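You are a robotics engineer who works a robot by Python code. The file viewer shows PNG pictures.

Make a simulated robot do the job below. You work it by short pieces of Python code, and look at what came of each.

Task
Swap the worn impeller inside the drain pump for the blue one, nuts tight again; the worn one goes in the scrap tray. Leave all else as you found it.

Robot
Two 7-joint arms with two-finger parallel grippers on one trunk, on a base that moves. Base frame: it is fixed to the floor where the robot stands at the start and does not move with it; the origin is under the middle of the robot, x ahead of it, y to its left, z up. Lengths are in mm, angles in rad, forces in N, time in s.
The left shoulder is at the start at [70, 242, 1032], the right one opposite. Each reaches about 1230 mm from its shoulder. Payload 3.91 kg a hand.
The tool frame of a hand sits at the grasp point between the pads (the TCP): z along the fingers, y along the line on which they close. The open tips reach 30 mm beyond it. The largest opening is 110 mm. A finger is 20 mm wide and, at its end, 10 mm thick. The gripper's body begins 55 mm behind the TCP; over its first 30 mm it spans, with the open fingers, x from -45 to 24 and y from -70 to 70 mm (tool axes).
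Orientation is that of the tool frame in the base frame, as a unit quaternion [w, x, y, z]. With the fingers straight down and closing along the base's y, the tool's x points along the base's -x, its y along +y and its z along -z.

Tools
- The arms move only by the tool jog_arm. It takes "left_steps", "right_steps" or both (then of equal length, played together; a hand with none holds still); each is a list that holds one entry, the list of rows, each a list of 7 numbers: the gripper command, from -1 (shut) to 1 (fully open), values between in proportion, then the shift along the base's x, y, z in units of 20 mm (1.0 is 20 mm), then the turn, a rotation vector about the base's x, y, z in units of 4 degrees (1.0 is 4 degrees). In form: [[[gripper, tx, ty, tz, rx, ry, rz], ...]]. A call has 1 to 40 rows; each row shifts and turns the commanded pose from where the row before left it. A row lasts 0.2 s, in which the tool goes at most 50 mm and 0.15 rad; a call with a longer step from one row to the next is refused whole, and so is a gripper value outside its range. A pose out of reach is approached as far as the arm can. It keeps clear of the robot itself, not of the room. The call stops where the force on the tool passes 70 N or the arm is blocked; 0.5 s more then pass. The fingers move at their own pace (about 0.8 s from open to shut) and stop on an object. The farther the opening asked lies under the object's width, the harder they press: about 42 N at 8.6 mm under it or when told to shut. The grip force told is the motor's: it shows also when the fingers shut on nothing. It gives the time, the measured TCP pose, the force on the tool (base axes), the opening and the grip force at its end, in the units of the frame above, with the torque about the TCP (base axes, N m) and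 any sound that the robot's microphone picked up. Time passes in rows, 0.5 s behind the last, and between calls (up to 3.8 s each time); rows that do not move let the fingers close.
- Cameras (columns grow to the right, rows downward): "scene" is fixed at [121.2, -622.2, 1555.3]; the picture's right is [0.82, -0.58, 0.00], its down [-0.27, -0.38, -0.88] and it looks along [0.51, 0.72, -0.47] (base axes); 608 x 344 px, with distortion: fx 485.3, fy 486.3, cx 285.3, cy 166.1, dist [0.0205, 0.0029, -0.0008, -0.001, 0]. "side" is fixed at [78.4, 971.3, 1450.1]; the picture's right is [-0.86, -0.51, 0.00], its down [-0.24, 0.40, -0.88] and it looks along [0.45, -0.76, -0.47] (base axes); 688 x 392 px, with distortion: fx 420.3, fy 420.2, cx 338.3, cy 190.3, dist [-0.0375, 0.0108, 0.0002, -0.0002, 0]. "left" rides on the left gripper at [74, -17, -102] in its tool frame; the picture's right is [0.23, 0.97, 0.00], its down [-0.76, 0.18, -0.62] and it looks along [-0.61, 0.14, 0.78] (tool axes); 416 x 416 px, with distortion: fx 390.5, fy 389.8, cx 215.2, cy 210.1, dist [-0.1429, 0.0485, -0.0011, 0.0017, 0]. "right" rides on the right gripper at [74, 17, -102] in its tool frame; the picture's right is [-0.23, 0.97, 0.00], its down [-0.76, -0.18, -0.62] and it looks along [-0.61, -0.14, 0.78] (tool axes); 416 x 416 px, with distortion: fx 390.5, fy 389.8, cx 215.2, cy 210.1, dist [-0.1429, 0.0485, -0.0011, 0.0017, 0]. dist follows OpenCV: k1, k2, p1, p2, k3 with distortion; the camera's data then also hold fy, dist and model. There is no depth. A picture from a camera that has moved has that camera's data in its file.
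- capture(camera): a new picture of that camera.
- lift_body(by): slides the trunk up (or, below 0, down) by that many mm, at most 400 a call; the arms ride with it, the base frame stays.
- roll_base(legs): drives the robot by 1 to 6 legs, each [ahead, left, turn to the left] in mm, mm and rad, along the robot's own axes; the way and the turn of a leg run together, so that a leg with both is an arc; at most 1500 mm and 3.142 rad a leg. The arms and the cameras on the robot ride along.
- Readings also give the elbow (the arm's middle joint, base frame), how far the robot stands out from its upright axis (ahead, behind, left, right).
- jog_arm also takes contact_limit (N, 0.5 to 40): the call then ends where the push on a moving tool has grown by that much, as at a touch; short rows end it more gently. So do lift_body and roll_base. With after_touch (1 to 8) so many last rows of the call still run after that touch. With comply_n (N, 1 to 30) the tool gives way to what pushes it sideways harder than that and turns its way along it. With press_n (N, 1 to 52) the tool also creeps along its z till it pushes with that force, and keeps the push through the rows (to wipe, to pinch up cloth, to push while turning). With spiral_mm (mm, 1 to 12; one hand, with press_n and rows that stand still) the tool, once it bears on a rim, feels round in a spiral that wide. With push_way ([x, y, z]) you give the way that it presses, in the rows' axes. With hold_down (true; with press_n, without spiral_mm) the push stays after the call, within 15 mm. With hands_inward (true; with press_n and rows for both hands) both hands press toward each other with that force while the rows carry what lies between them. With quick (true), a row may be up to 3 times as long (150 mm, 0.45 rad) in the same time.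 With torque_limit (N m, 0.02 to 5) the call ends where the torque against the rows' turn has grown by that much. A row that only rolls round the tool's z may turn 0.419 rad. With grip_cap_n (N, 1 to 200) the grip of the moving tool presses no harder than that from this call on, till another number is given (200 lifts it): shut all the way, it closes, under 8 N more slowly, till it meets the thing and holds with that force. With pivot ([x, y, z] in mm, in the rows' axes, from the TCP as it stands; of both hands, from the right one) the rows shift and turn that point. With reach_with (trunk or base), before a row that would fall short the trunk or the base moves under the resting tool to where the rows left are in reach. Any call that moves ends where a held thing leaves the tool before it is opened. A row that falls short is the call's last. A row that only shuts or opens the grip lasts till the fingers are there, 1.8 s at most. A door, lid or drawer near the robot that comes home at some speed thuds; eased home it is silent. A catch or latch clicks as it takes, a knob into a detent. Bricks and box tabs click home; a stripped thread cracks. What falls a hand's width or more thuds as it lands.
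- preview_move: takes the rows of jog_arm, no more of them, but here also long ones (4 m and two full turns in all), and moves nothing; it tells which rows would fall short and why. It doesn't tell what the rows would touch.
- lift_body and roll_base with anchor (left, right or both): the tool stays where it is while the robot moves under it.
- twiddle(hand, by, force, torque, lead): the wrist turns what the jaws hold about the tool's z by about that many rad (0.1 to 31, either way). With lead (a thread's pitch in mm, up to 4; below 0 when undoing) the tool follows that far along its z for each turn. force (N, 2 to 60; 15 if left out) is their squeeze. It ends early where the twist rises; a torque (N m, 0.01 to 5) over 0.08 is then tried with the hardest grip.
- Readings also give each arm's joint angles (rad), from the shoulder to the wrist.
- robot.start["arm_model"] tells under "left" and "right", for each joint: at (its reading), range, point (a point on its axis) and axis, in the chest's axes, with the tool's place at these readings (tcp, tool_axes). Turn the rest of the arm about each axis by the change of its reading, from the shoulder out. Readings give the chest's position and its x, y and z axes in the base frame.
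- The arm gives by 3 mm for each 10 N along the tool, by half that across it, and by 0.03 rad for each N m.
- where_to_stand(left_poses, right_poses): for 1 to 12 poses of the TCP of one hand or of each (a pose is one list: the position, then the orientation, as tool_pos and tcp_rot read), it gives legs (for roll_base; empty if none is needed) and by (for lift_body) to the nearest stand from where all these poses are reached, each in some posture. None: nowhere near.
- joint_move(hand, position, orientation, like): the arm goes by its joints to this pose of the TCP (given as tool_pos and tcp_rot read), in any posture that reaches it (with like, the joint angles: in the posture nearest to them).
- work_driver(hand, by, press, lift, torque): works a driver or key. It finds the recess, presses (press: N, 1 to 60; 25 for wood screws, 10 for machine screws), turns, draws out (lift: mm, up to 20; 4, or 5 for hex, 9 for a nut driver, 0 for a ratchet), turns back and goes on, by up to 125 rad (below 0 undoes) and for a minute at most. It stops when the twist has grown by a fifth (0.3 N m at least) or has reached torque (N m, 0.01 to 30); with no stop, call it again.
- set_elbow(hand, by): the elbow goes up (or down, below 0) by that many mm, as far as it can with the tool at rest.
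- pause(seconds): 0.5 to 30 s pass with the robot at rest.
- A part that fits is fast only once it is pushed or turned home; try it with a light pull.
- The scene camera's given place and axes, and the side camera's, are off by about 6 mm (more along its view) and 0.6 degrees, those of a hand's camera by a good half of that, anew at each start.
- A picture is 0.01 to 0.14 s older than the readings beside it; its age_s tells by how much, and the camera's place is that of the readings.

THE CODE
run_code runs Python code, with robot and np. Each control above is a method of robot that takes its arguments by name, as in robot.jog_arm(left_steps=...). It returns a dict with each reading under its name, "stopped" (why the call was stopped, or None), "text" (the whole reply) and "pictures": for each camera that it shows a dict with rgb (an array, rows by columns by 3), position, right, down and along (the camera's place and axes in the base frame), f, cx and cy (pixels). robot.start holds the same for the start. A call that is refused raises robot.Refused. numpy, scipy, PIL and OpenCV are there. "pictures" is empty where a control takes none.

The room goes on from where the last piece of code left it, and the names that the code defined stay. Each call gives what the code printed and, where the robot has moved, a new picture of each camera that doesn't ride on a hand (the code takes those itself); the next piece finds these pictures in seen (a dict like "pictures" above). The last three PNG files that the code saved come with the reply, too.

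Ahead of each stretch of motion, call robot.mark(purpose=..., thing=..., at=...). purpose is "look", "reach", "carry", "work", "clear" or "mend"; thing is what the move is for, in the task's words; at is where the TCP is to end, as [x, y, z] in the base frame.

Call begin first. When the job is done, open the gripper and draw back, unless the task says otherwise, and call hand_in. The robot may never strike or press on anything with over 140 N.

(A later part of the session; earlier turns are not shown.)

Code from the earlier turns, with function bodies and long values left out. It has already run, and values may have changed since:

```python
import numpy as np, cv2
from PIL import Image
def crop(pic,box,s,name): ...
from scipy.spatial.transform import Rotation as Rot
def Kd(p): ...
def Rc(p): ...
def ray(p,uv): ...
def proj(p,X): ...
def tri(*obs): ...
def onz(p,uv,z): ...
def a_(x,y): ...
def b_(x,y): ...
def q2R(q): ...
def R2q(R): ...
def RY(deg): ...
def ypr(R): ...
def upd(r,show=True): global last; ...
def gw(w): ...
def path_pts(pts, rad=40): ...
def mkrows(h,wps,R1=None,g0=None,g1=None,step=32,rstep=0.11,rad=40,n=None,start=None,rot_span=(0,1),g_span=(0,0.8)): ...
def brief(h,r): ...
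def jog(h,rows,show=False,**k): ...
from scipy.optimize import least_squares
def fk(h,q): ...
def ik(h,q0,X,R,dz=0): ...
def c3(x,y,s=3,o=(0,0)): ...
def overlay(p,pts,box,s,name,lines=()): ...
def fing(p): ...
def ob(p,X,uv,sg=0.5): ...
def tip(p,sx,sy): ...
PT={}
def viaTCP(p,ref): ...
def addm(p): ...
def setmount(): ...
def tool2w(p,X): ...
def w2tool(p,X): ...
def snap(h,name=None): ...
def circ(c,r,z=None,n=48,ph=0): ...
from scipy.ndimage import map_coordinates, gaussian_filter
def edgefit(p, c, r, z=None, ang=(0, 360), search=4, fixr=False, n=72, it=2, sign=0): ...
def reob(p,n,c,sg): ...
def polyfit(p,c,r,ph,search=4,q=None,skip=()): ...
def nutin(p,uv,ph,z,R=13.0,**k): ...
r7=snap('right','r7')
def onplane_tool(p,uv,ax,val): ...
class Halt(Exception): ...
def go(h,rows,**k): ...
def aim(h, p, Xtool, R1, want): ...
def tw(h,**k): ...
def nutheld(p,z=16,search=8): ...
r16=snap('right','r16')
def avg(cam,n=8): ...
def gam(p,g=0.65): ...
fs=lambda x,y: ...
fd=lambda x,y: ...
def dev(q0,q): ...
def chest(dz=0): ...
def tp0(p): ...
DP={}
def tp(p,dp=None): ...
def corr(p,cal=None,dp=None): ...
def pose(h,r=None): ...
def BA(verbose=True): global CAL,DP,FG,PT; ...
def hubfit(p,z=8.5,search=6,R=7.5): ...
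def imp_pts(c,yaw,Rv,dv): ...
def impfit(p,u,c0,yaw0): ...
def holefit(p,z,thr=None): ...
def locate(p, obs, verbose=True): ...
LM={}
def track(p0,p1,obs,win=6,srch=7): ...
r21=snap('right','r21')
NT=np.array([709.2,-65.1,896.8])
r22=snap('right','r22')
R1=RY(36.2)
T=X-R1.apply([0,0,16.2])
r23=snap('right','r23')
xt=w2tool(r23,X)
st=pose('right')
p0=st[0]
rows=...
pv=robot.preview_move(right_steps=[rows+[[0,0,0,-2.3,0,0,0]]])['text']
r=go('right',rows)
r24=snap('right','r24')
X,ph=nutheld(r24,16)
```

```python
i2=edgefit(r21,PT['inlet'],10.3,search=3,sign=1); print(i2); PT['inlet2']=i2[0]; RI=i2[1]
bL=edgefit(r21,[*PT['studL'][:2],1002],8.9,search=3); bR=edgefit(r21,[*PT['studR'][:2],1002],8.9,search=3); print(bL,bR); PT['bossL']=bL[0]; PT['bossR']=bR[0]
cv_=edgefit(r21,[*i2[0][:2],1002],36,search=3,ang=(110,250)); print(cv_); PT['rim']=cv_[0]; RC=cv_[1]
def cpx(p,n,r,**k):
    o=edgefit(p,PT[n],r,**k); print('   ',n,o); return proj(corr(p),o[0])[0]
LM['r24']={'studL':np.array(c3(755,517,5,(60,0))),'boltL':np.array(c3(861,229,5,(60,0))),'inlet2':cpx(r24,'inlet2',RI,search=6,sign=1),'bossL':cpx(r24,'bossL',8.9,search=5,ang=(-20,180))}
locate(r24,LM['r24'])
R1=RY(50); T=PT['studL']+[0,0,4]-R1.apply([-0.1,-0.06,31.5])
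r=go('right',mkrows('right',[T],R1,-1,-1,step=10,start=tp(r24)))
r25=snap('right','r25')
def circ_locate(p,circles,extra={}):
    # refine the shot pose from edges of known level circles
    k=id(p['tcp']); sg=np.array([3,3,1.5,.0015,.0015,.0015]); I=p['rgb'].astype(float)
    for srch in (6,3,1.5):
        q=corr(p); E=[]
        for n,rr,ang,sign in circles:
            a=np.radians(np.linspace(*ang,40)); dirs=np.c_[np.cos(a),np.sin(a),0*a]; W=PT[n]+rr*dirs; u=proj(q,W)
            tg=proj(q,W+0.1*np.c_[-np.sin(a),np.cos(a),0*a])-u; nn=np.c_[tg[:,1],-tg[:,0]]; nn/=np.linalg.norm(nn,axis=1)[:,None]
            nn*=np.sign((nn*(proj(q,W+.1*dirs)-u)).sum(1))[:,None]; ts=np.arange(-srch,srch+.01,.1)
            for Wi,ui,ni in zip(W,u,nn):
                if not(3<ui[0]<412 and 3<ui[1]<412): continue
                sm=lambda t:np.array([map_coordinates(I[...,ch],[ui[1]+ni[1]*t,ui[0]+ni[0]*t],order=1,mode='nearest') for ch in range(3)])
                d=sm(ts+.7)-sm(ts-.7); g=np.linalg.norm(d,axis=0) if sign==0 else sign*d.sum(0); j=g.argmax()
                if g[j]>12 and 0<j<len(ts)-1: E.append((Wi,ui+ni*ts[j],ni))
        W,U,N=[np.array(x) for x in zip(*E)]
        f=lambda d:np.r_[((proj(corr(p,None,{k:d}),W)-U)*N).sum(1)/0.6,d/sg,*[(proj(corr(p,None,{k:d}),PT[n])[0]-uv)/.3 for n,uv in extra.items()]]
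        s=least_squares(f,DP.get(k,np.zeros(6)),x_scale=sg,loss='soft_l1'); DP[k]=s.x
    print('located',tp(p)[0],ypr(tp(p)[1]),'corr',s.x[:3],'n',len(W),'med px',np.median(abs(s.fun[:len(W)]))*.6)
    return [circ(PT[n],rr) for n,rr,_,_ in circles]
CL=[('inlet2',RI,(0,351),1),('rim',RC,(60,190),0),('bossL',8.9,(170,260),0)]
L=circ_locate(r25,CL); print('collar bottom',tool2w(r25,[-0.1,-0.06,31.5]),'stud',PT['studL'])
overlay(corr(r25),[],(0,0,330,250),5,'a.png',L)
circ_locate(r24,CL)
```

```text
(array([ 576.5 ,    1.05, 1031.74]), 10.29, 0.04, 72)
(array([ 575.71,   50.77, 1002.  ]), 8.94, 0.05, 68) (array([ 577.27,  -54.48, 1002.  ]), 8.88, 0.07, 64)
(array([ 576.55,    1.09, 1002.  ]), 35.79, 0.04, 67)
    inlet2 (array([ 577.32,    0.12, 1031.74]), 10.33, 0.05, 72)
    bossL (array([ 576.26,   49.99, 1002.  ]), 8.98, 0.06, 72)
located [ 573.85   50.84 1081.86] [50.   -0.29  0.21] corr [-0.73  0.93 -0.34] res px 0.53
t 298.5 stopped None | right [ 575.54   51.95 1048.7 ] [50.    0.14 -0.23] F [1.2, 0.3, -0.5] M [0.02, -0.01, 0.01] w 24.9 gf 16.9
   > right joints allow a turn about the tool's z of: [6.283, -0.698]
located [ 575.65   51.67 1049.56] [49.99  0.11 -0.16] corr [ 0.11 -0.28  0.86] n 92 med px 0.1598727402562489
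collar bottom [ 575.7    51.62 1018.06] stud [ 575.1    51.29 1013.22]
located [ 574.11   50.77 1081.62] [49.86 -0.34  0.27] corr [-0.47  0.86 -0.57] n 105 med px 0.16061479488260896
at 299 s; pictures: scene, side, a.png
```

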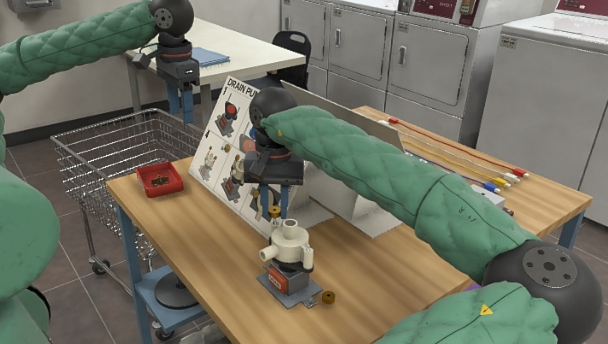

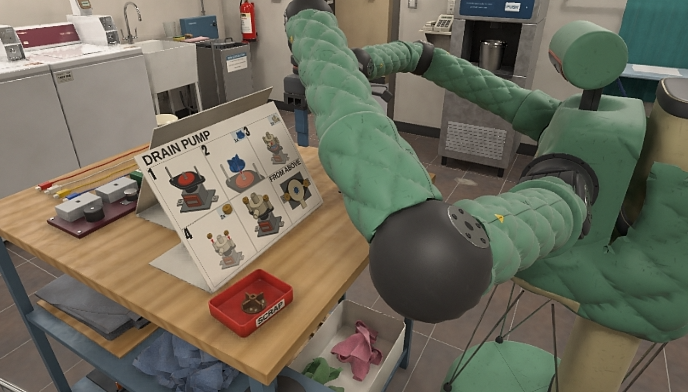

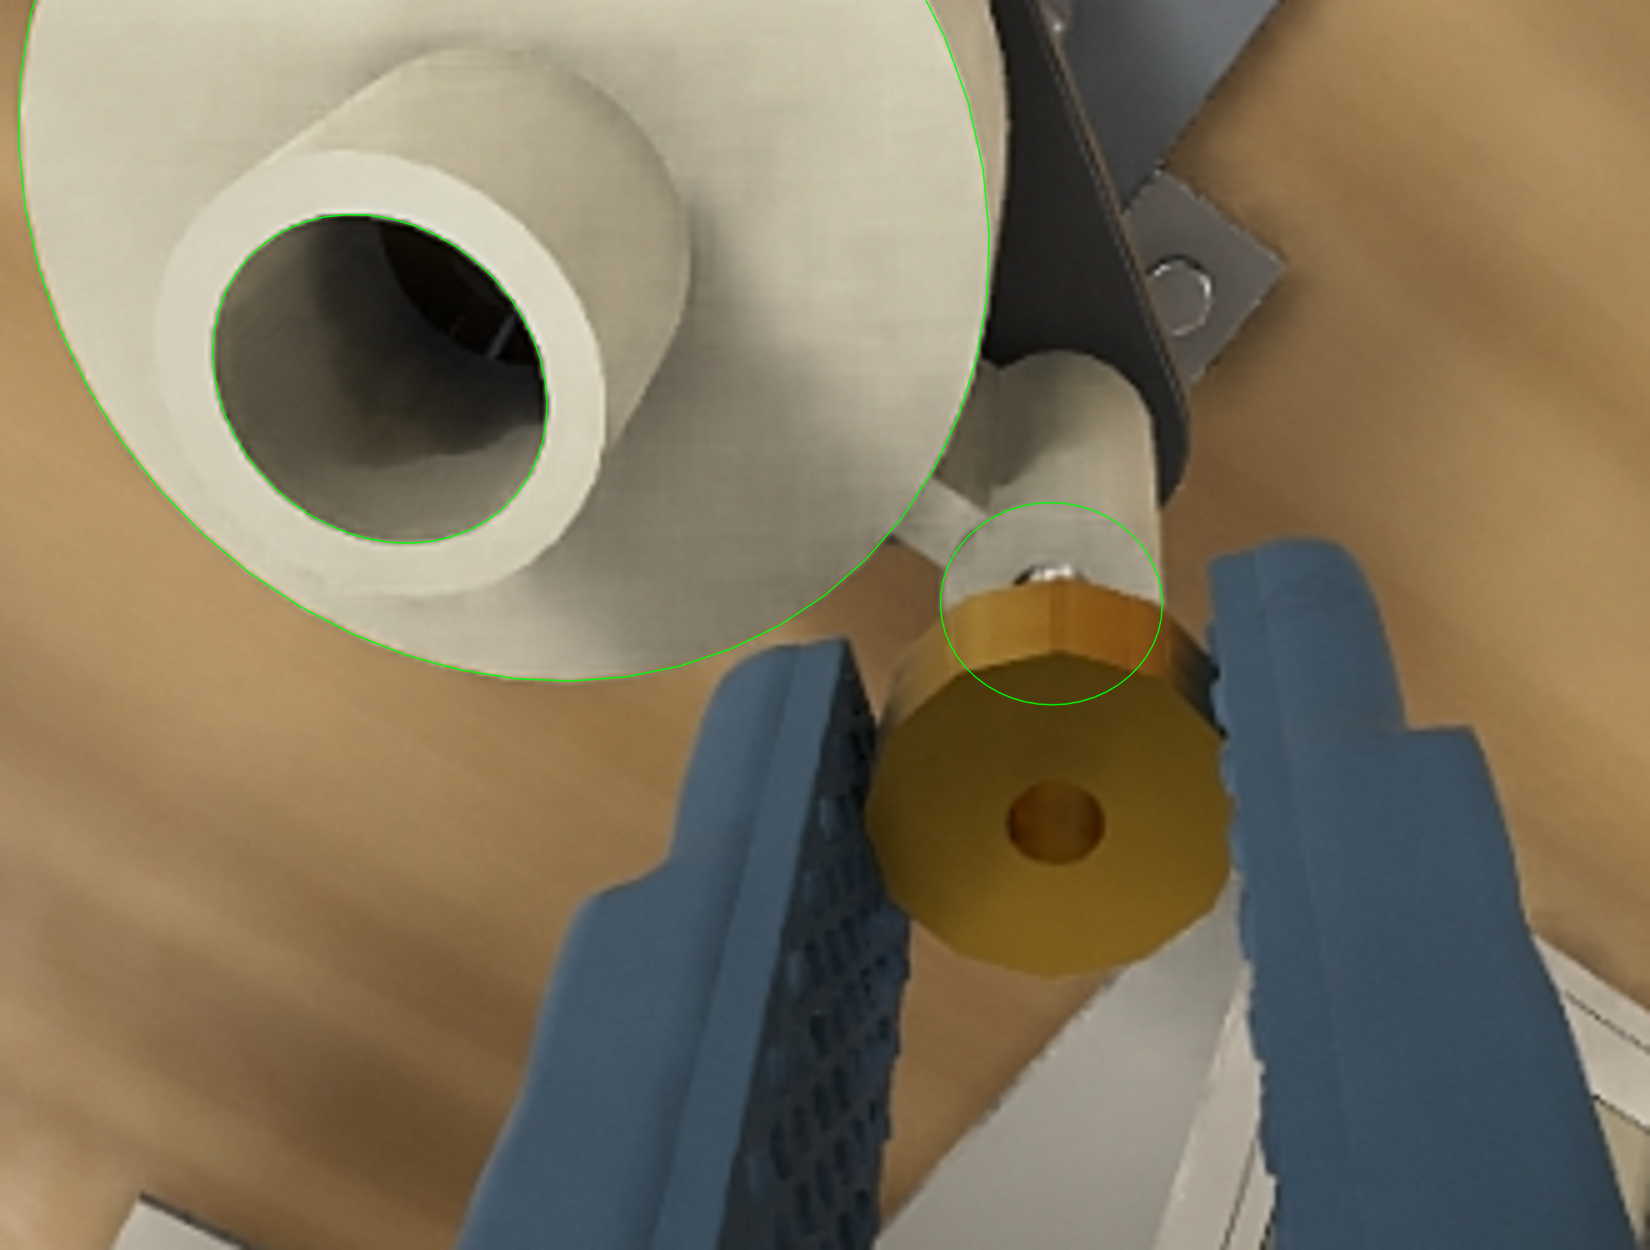

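```python
r=go('right',[[-1,-0.55/20,-0.3/20,-1.5/20,0,0,0]]+[[-1,0,0,-1.5/20,0,0,0]]*10,contact_limit=4)
r26=snap('right','r26'); L=circ_locate(r26,CL[:2]); X,ph=nutheld(r26,15.5)
```

```text
t 301.0 stopped stopped in row 10 (right hand): the force on the tool changed by as much as was asked; the commanded pose now lies on the row's line, as far along as the tool got | right [ 574.28   51.33 1037.25] [50.01  0.12 -0.11] F [-0.2, 3.1, -1.9] M [0.1, 0.03, -0.01] w 24.9 gf 15.9
   > right joints allow a turn about the tool's z of: [6.283, -0.698]
   > stopped in row 10 (right hand): the force on the tool changed by as much as was asked; the commanded pose now lies on the row's line, as far along as the tool got
located [ 575.02   51.2  1037.37] [50.01  0.11 -0.1 ] corr [ 0.74 -0.13  0.12] n 66 med px 0.15954151322817647
nut world [ 575.06   51.22 1021.82] in tool [-0.08 -0.02 15.55] ph 4.8 err 0.05 n 50
at 301 s; pictures: scene, side, a.png
```

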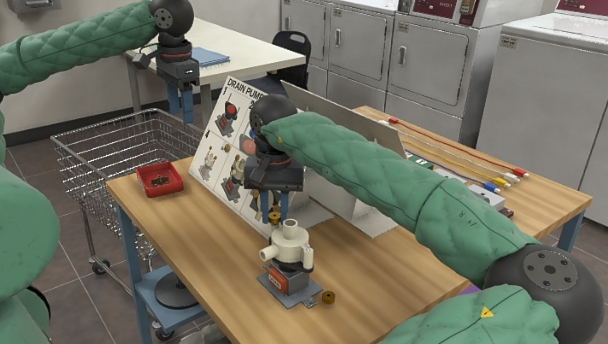

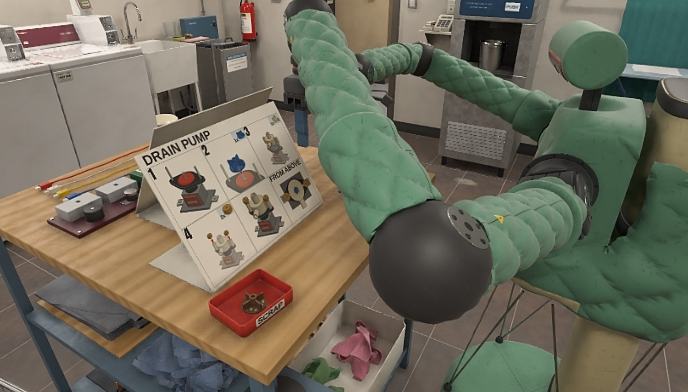

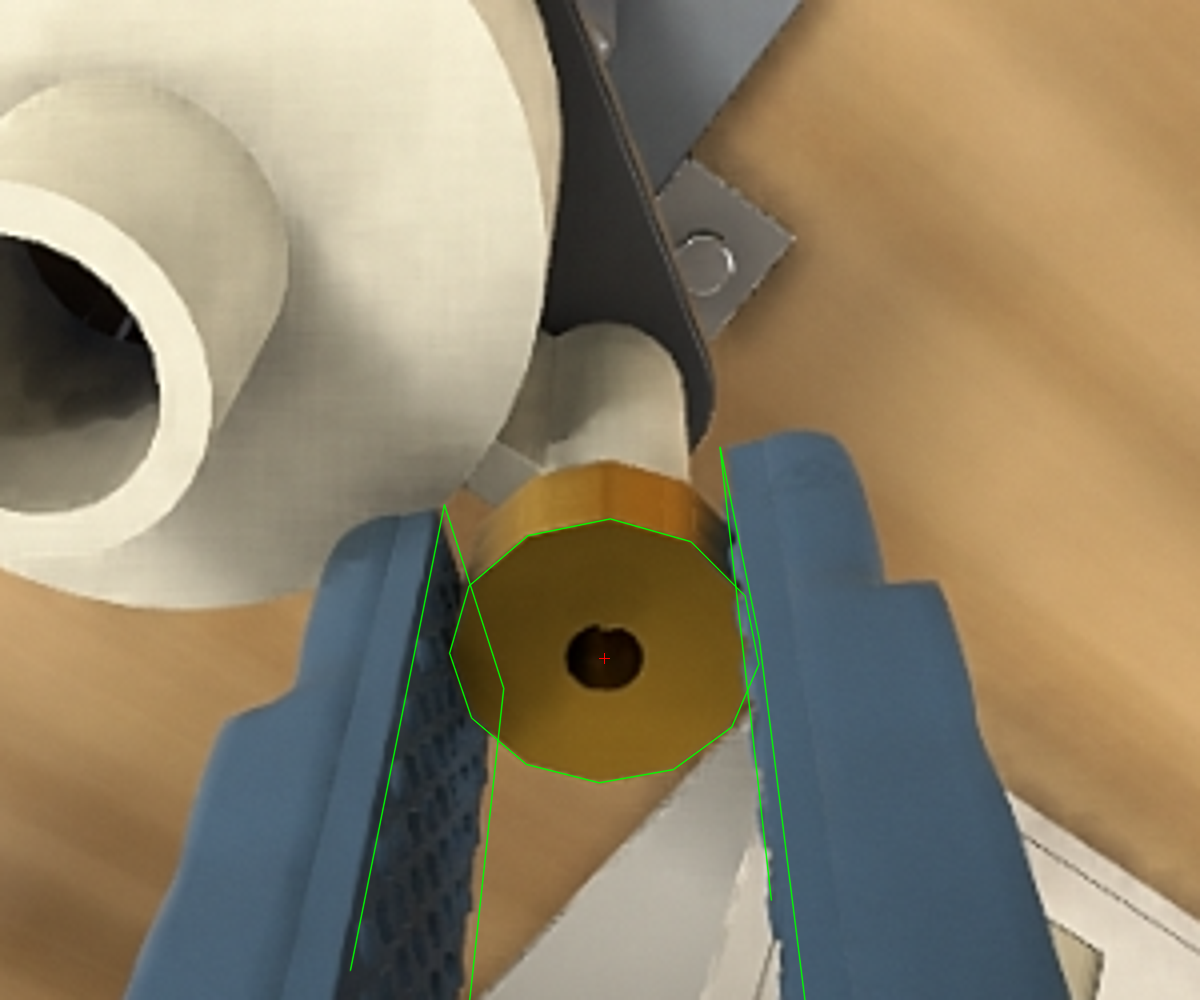

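```python
robot.mark(purpose='work',thing='tighten the left nut',at=[575.1,51.3,1035])
r=tw('right',by=31,force=15,torque=0.6,lead=0.6)
r27=snap('right','r27'); X,ph=nutheld(r27,17)
```

```text
t 372.0 stopped it turns too hard, or the strokes slip, at about 0.44 N m | right [ 575.46   51.37 1033.22] [-172.59    1.13   -0.32] F [-0.1, 1.3, -0.7] M [-0.03, -0.02, -0.01] w 38.6 gf 0.1
   > fingers rolled: 25.604
   > strokes: 11
   > stopped: it turns too hard, or the strokes slip, at about 0.44 N m
   elbow [584.1, -450.8, 1171.7] [1.82, 0.246, -1.445, 1.892, -1.271, 1.667, 1.548]
nut world [ 575.88   51.38 1017.81] in tool [ 0.73  0.   15.39] ph 29.6 err 0.04 n 60
at 372 s; pictures: scene, side, a.png
```

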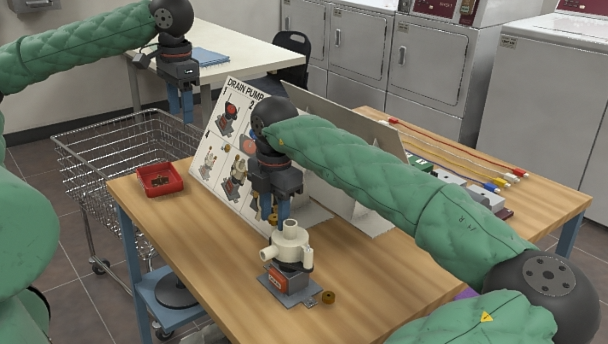

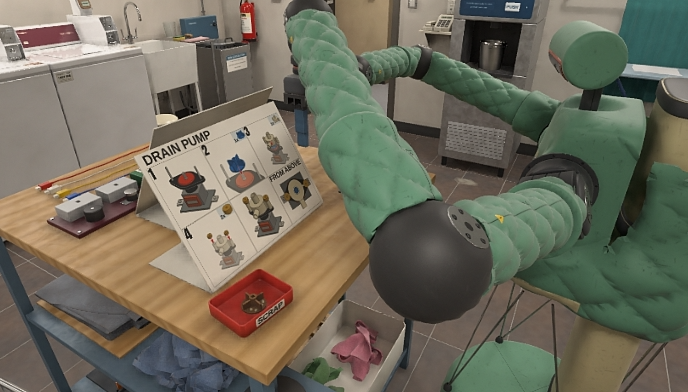

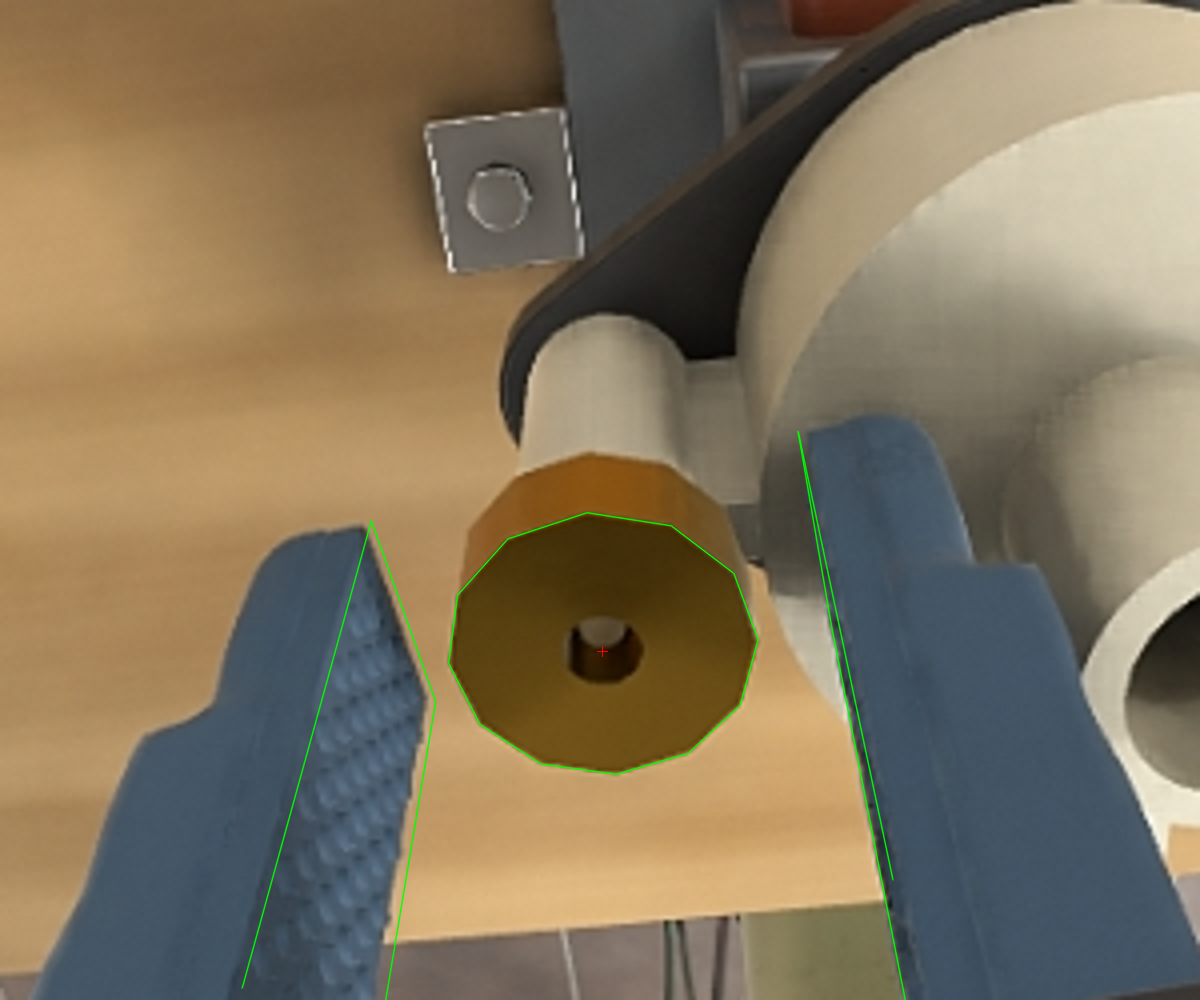

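```python
XF,phF=nutin(r7,c3(664,140),25,896,R=12.97,search=2); print(PT['nutF'])
from scipy.spatial import cKDTree
def cyl(c,r,z0,z1): return np.vstack([circ([*c[:2],z],r,n=max(12,int(r*2))) for z in np.linspace(z0,z1,max(2,int((z1-z0)/3)))])
C0=PT['inlet']; sR=PT['studR']; sL=PT['studL']
pump=np.vstack([cyl(C0,36,964,1002),cyl(C0,14,1002,1032),cyl(sR,9,964,1002),cyl(sR,3,1002,1014),cyl(sL,9,964,1002),cyl(sL,13,1002,1018)]+
  [cyl(C0*(1-t)+s_*t,39*(1-t)+13*t,955,965) for s_ in (sR,sL) for t in np.linspace(0,1,10)]+
  [np.array([(x,y,z) for x in np.linspace(538,614,20) for y in (-34,37) for z in np.linspace(884,935,12)]),np.array([(x,-54,883) for x in np.linspace(532,622,30)]),np.array([(x,y,884) for x in np.linspace(566,588,8) for y in np.linspace(-77,-54,8)])])
def boxes(w): return [((-45,-70,-115),(24,70,-55)),((-50,-50,-250),(50,50,-115)),((24,-15,-135),(100,50,-80))]+[b for s in(1,-1) for b in [((-10,min(s*w/2,s*(w/2+10.5)),2),(10,max(s*w/2,s*(w/2+10.5)),30)),((-12,min(s*w/2,s*(w/2+16)),-55),(12,max(s*w/2,s*(w/2+16)),2))]]
def clear(T,R,w):
    X=R.inv().apply(pump-T); return [round(float(np.linalg.norm(np.maximum(0,np.maximum(np.array(a)-X,X-np.array(b))),axis=1).min()),1) for a,b in boxes(w)]
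def RT(yaw,tilt): return RY(yaw)*Rot.from_euler('y',-tilt,degrees=True)
head=np.array([610.4,-81.4,890.0])
for yaw in (-200,-215,-230,-245):
    for tl in (0,10,13,16):
        R=RT(yaw,tl); T=head-R.apply([0,0,23.3]); print(yaw,tl,T,R.apply([0,0,-1]),clear(T,R,38))
```

```text
nut world [609.94 -81.3  896.72] in tool [ -1.51   4.87 156.87] ph 27.3 r 13.01 err 0.08 n 60
[610.08 -81.36 895.95]
-200 0 [610.4 -81.4 913.3] [0. 0. 1.] [0.0, 5.3, 55.5, 19.9, 30.6, 0.3, 10.5]
-200 10 [614.2  -82.78 912.95] [ 0.16 -0.06  0.98] [0.0, 24.2, 72.0, 19.3, 35.9, 0.2, 11.8]
-200 13 [615.33 -83.19 912.7 ] [ 0.21 -0.08  0.97] [0.0, 29.7, 76.2, 19.2, 36.8, 0.2, 12.4]
-200 16 [616.44 -83.6  912.4 ] [ 0.26 -0.09  0.96] [2.9, 35.7, 80.3, 19.2, 37.6, 0.2, 13.1]
-215 0 [610.4 -81.4 913.3] [0. 0. 1.] [0.0, 11.6, 57.8, 14.6, 24.9, 0.3, 13.6]
-215 10 [613.71 -83.72 912.95] [ 0.14 -0.1   0.98] [3.1, 25.4, 74.9, 13.9, 33.2, 1.3, 17.2]
-215 13 [614.69 -84.41 912.7 ] [ 0.18 -0.13  0.97] [7.7, 31.2, 79.1, 13.8, 34.0, 1.5, 18.4]
-215 16 [615.66 -85.08 912.4 ] [ 0.23 -0.16  0.96] [12.1, 37.5, 83.3, 13.8, 34.8, 1.7, 19.6]
-230 0 [610.4 -81.4 913.3] [0. 0. 1.] [0.0, 14.3, 57.2, 9.1, 19.0, 3.5, 22.0]
-230 10 [613.   -84.5  912.95] [ 0.11 -0.13  0.98] [2.6, 25.1, 74.2, 8.3, 29.4, 3.3, 25.9]
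-230 13 [613.77 -85.42 912.7 ] [ 0.14 -0.17  0.97] [7.1, 30.8, 78.4, 8.2, 31.7, 3.6, 27.1]
-230 16 [614.53 -86.32 912.4 ] [ 0.18 -0.21  0.96] [11.6, 37.0, 82.6, 8.2, 32.5, 3.9, 28.4]
-245 0 [610.4 -81.4 913.3] [0. 0. 1.] [0.0, 14.3, 53.6, 3.5, 13.6, 9.9, 29.4]
-245 10 [612.11 -85.07 912.95] [ 0.07 -0.16  0.98] [0.0, 23.3, 70.9, 2.8, 24.5, 9.2, 32.3]
-245 13 [612.62 -86.15 912.7 ] [ 0.1  -0.2   0.97] [3.6, 28.4, 75.0, 2.9, 27.6, 9.1, 33.1]
-245 16 [613.11 -87.22 912.4 ] [ 0.12 -0.25  0.96] [7.9, 34.3, 79.2, 3.1, 30.5, 9.1, 33.9]
at 372 s; pictures: none, as the robot has not moved
```

```python
head=np.array([610.1,-81.35,890.0]); RF=RT(-228,16); TF=head-RF.apply([0,0,24]); pre=TF-RF.apply([0,0,28])
st=pose('right'); p0=st[0]
top=pre+[6,-8,0]; top[2]=1105
rows=mkrows('right',[(p0[0],p0[1],1105),top,pre],RF,gw(38.6),gw(35),rad=[36,55],rot_span=(0.1,0.62),step=28,start=st,g_span=(0.4,0.42))
def sim(st,rows,w):
    p,R=st[0].copy(),st[1]; out=[]
    for rw in rows:
        for k in range(3):
            p=p+np.array(rw[1:4])*20/3; R=Rot.from_rotvec(np.radians(np.array(rw[4:])*4/3))*R; out.append(min(clear(p,R,w)))
    return np.array(out).reshape(-1,3).min(1)
cl=sim(st,rows,37); print(pre,cl)
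pv=robot.preview_move(right_steps=[rows+[[0,*((TF-pre)/20),0,0,0]]])['text']; print(pv)
assert pv.startswith('every') and cl[3:].min()>10
robot.mark(purpose='mend',thing='pick up the fallen right nut',at=[float(v) for v in TF])
r=go('right',rows); print(r['right_elbow'],r['right_joint angles'])
r28=snap('right','r28')
X,ph=nutin(r28,proj(corr(r28),PT['nutF'])[0],27,896,R=12.97,search=6)
overlay(corr(r28),[X],(0,0,416,310),4,'a.png',fing(r28)+[circ(X,13,n=12,ph=ph)])
```

```text
[619.69 -92.   939.99] [ 1.2  3.   5.5  6.6  7.3 19.3 33.  40.5 42.3 44.9 46.9 52.9 61.4 56.5 48.3 39.3 36.2 32.3 30.  30.  27.1 22.2 20.2 19.7]
every row is in reach
Traceback (most recent call last):
  File "code61", line 14, in <module>
    assert pv.startswith('every') and cl[3:].min()>10
           ^^^^^^^^^^^^^^^^^^^^^^^^^^^^^^^^^^^^^^^^^^
AssertionError
at 372 s; pictures: scene, side
```

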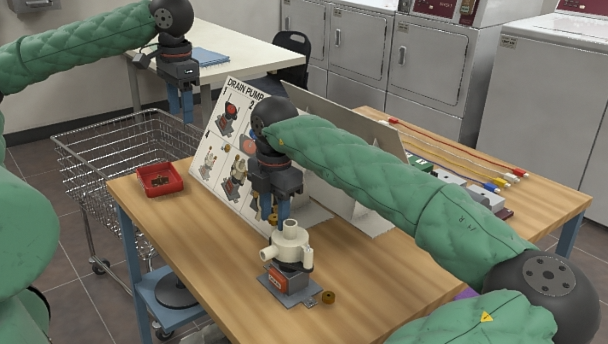

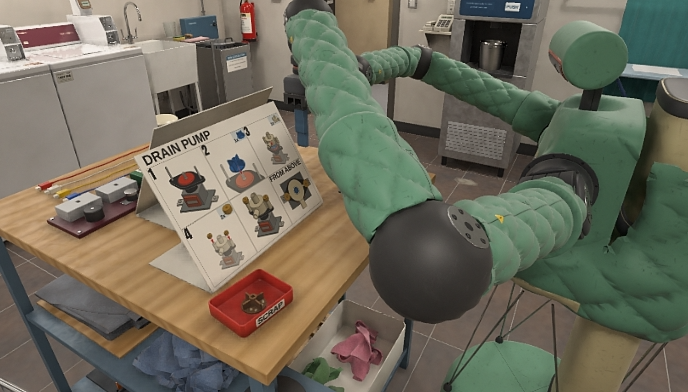

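```python
robot.mark(purpose='mend',thing='pick up the fallen right nut',at=[float(v) for v in TF])
r=go('right',rows); print(r['right_elbow'],r['right_joint angles'])
r28=snap('right','r28')
X,ph=nutin(r28,proj(corr(r28),PT['nutF'])[0],27,896,R=12.97,search=6)
overlay(corr(r28),[X],(0,0,416,310),4,'a.png',fing(r28)+[circ(X,13,n=12,ph=ph)])
```

```text
t 377.3 stopped None | right [619.31 -91.47 940.39] [131.26  10.4   11.84] F [0.0, -1.0, -0.3] M [-0.01, -0.01, -0.02] w 35.5 gf 0.0
   > right joints allow a turn about the tool's z of: [1.396, -5.236]
[536.7, -619.7, 1100.5] [1.712, 0.583, -1.546, 2.004, -1.215, 1.435, 2.246]
nut world [609.88 -81.34 895.4 ] in tool [-1.14  0.26 47.06] ph 26.5 r 12.90 err 0.06 n 60
at 377 s; pictures: scene, side, a.png
```

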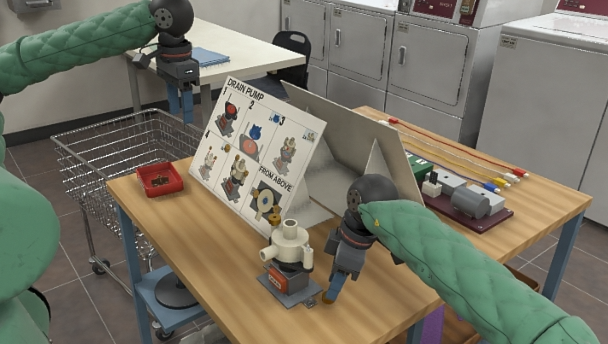

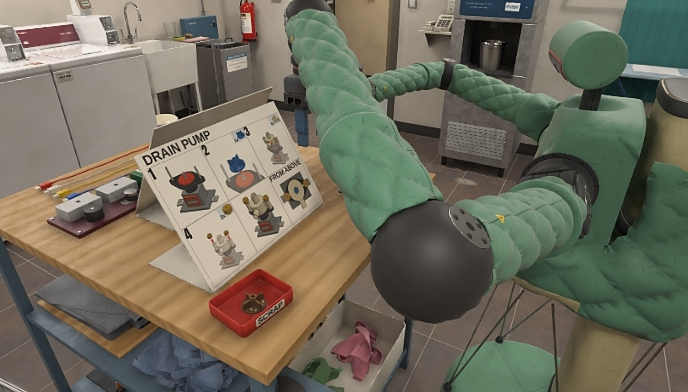

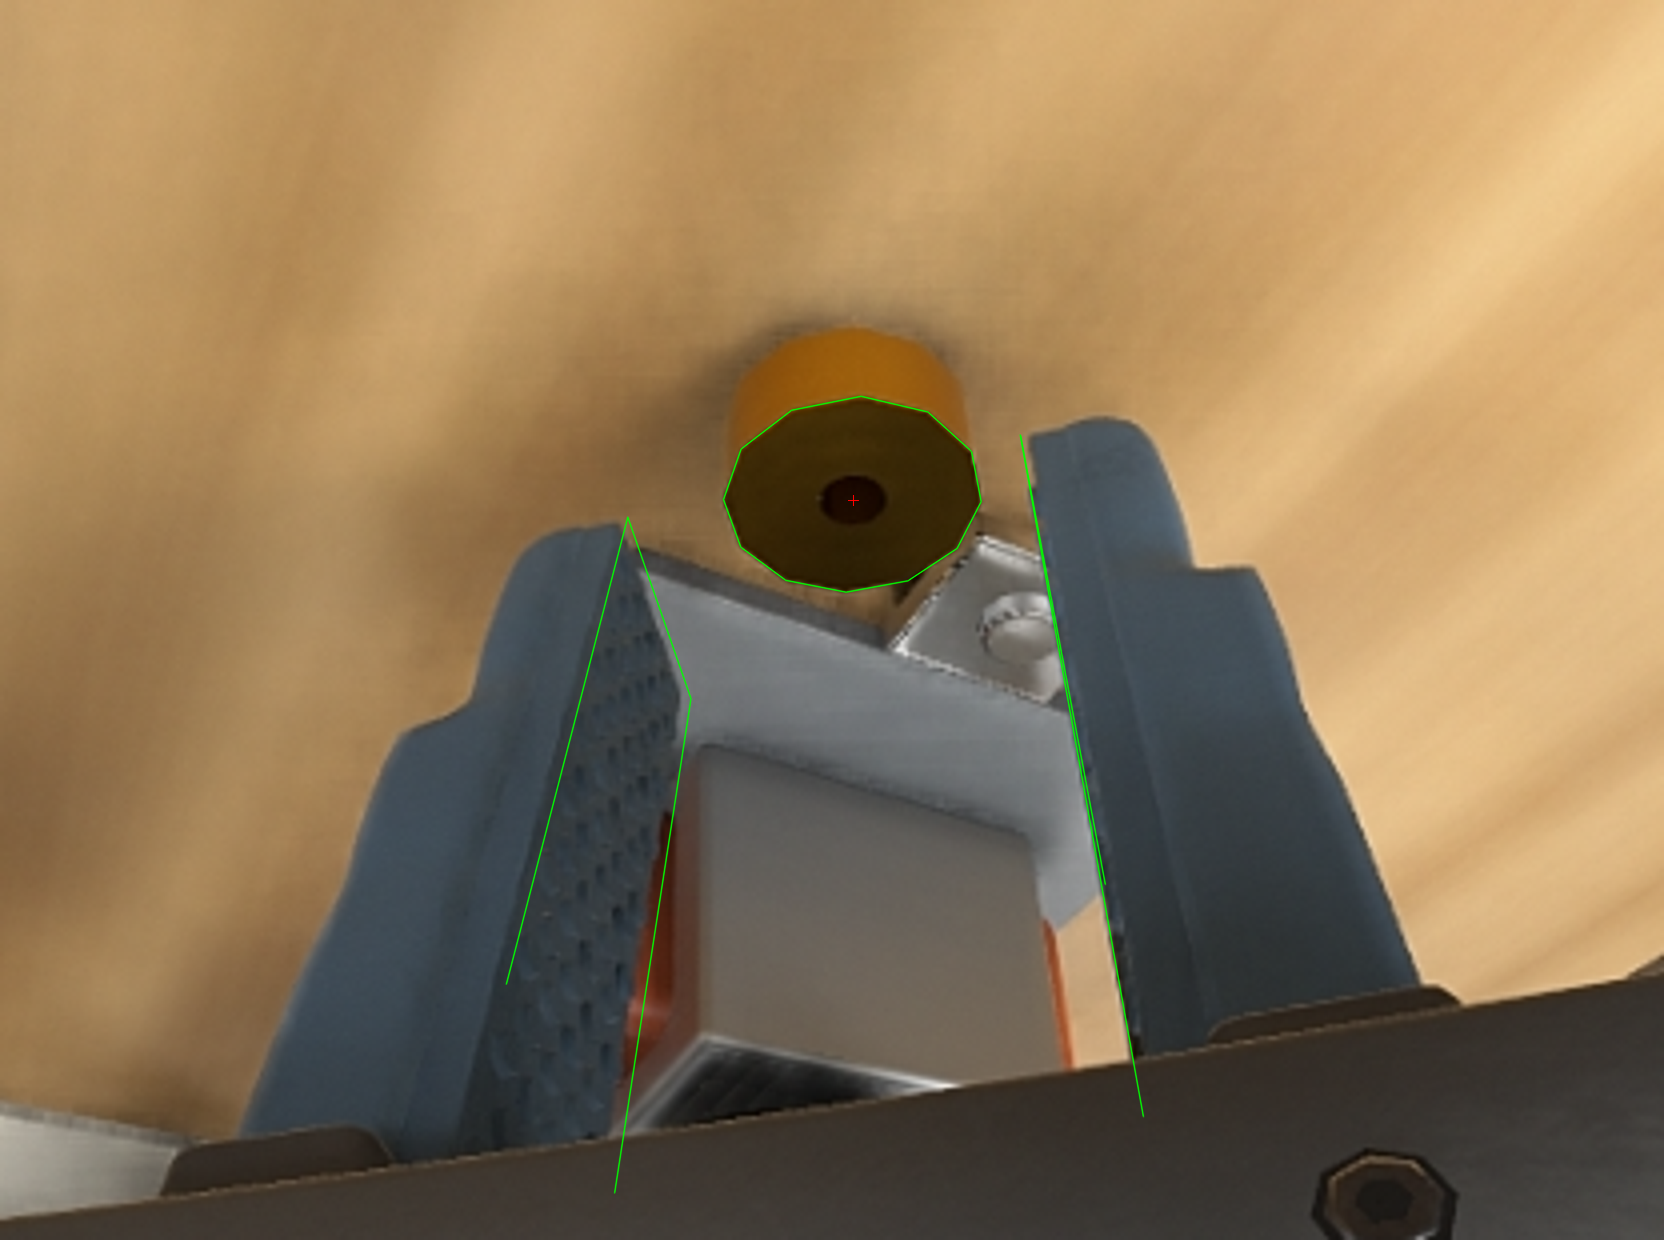

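```python
RF=RT(-228.4,16); TF=X-[0,0,6]-RF.apply([0,0,24.2])
r=go('right',mkrows('right',[TF],RF,gw(35),gw(35),n=7,start=tp(r28)),contact_limit=5)
r29=snap('right','r29')
X,ph=nutin(r29,proj(corr(r29),X)[0],26.5,895.5,R=12.97,search=7); xt=w2tool(r29,X-[0,0,6]); print('head centre in tool',xt)
assert abs(xt[0])<3 and abs(xt[1])<2 and xt[2]<25.5
r=go('right',[[-1,0,0,0,0,0,0]],grip_cap_n=18)
r30=snap('right','r30')
X,ph=nutin(r30,proj(corr(r30),X)[0],26.5,895.5,R=12.97,search=4)
overlay(corr(gam(r30,.75)),[X],(100,60,330,260),6,'a.png',fing(r30)+[circ(X,13,n=12,ph=ph),circ(X-[0,0,12],13,n=12,ph=ph)])
```

```text
t 379.0 stopped None | right [614.45 -87.39 911.63] [130.11  10.74  12.17] F [0.2, -0.2, 0.2] M [-0.01, 0.02, 0.01] w 35.5 gf 0.2
   > right joints allow a turn about the tool's z of: [1.396, -5.236]
nut world [609.72 -81.63 895.57] in tool [-2.69 -0.31 17.5 ] ph 25.0 r 12.98 err 0.07 n 54
head centre in tool [-1.02 -0.33 23.26]
t 380.1 stopped None | right [614.41 -87.26 911.81] [130.11  10.72  12.36] F [-1.0, 1.0, 1.7] M [0.01, 0.04, 0.0] w 24.4 gf 15.8
   > right joints allow a turn about the tool's z of: [1.396, -5.236]
nut world [609.74 -81.83 895.53] in tool [-2.3  -0.09 17.64] ph 26.8 r 12.97 err 0.06 n 53
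at 380 s; pictures: scene, side, a.png
```

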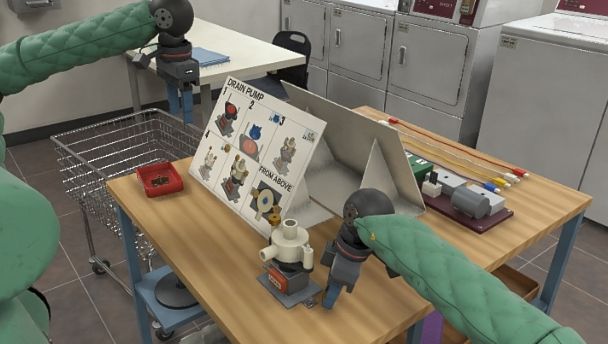

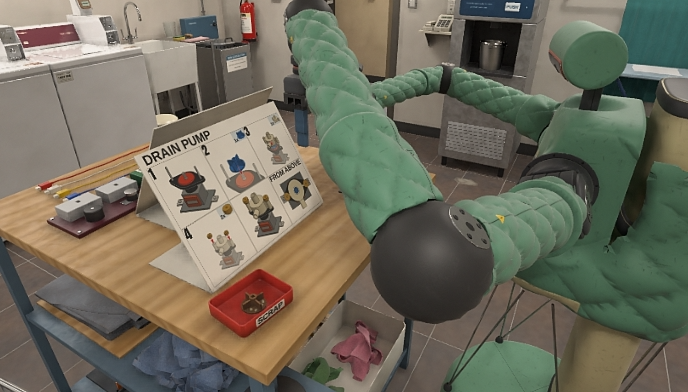

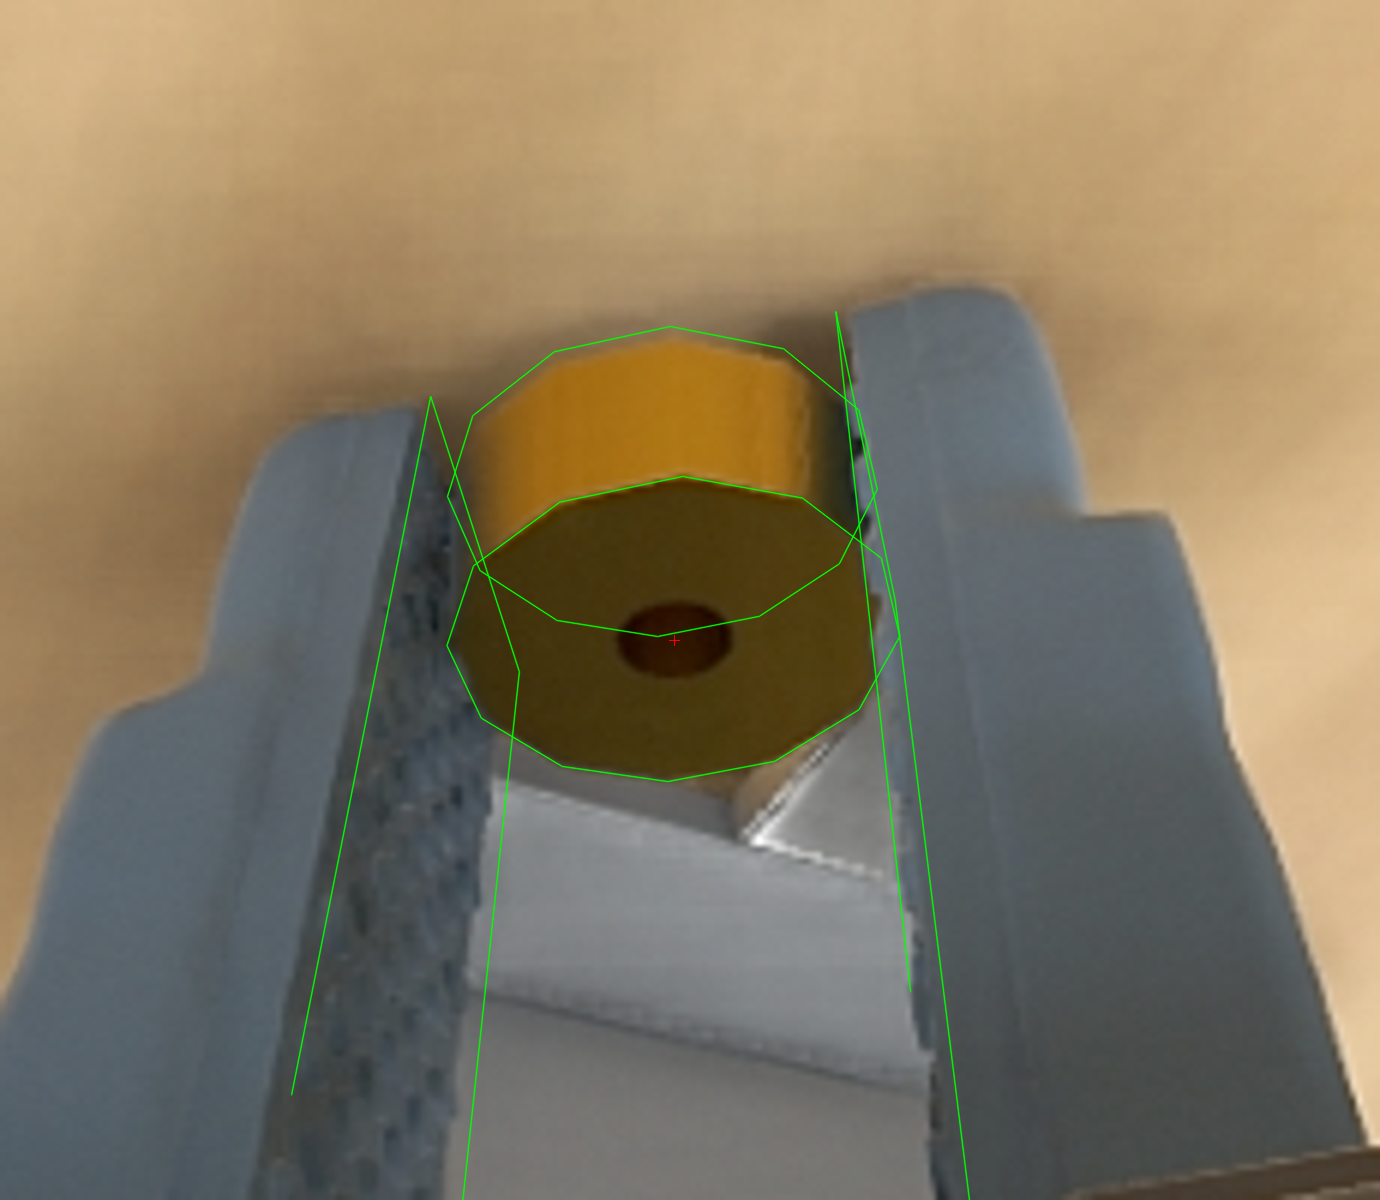

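```python
st=tp(r30); p0=st[0]; nutT_tool=w2tool(r30,X); col_tool=w2tool(r30,X-[0,0,16]); axis_tool=st[1].inv().apply([0,0,1])
RP=Rot.from_euler('z',75,degrees=True)*st[1]
T=PT['studR']+[0,0,18]-RP.apply(col_tool); print(T)
rows=mkrows('right',[(p0[0]+16,p0[1]-18,1088),(T[0],T[1],1088),T],RP,-1,-1,rad=[40,18],rot_span=(0.38,0.97),step=22,rstep=0.135,start=st)
cl=sim(st,rows,25); print(len(rows),cl,np.linalg.norm(np.array(rows)[:,4:],axis=1).max()*4)
pv=robot.preview_move(right_steps=[rows+[[0,0,0,-1.3,0,0,0]]])['text']; print(pv,clear(T-[0,0,25.5],RP,35))
assert pv.startswith('every') and cl[3:].min()>7
robot.mark(purpose='carry',thing='right nut, onto its stud',at=[float(T[0]),float(T[1]),float(T[2]-25)])
r=go('right',rows)
r31=snap('right','r31')
W=tool2w(r31,nutT_tool); X,ph=nutin(r31,proj(corr(r31),W)[0],26.8+75,W[2],R=12.97,search=3)
overlay(corr(r31),[PT['studR']],(0,0,330,250),5,'a.png',[circ(X,13,n=12,ph=ph),circ(X-[0,0,12],13,n=12,ph=ph),circ(PT['inlet2'],RI),circ(PT['rim'],RC),circ(PT['bossR'],8.9)])
```

```text
[ 583.62  -51.23 1063.51]
23 [ 5.7  7.2 11.3 14.6 16.  20.8 28.6 28.  29.5 34.7 38.7 39.1 43.3 47.4 50.1 49.7 46.4 37.2 27.7 20.8 18.3 17.6 17.4] 7.364556205439107
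every row is in reach [52.6, 112.1, 82.4, 10.8, 27.2, 4.4, 4.2]
t 385.0 stopped None | right [ 583.18  -52.43 1064.08] [-152.88   14.58   -7.3 ] F [0.8, 0.6, -0.3] M [0.02, -0.01, -0.01] w 24.4 gf 15.7
   > right joints allow a turn about the tool's z of: [2.793, -4.189]
nut world [ 577.1   -55.42 1048.14] in tool [-2.03  0.01 17.2 ] ph 10.4 r 13.02 err 0.06 n 51
at 385 s; pictures: scene, side, a.png
```

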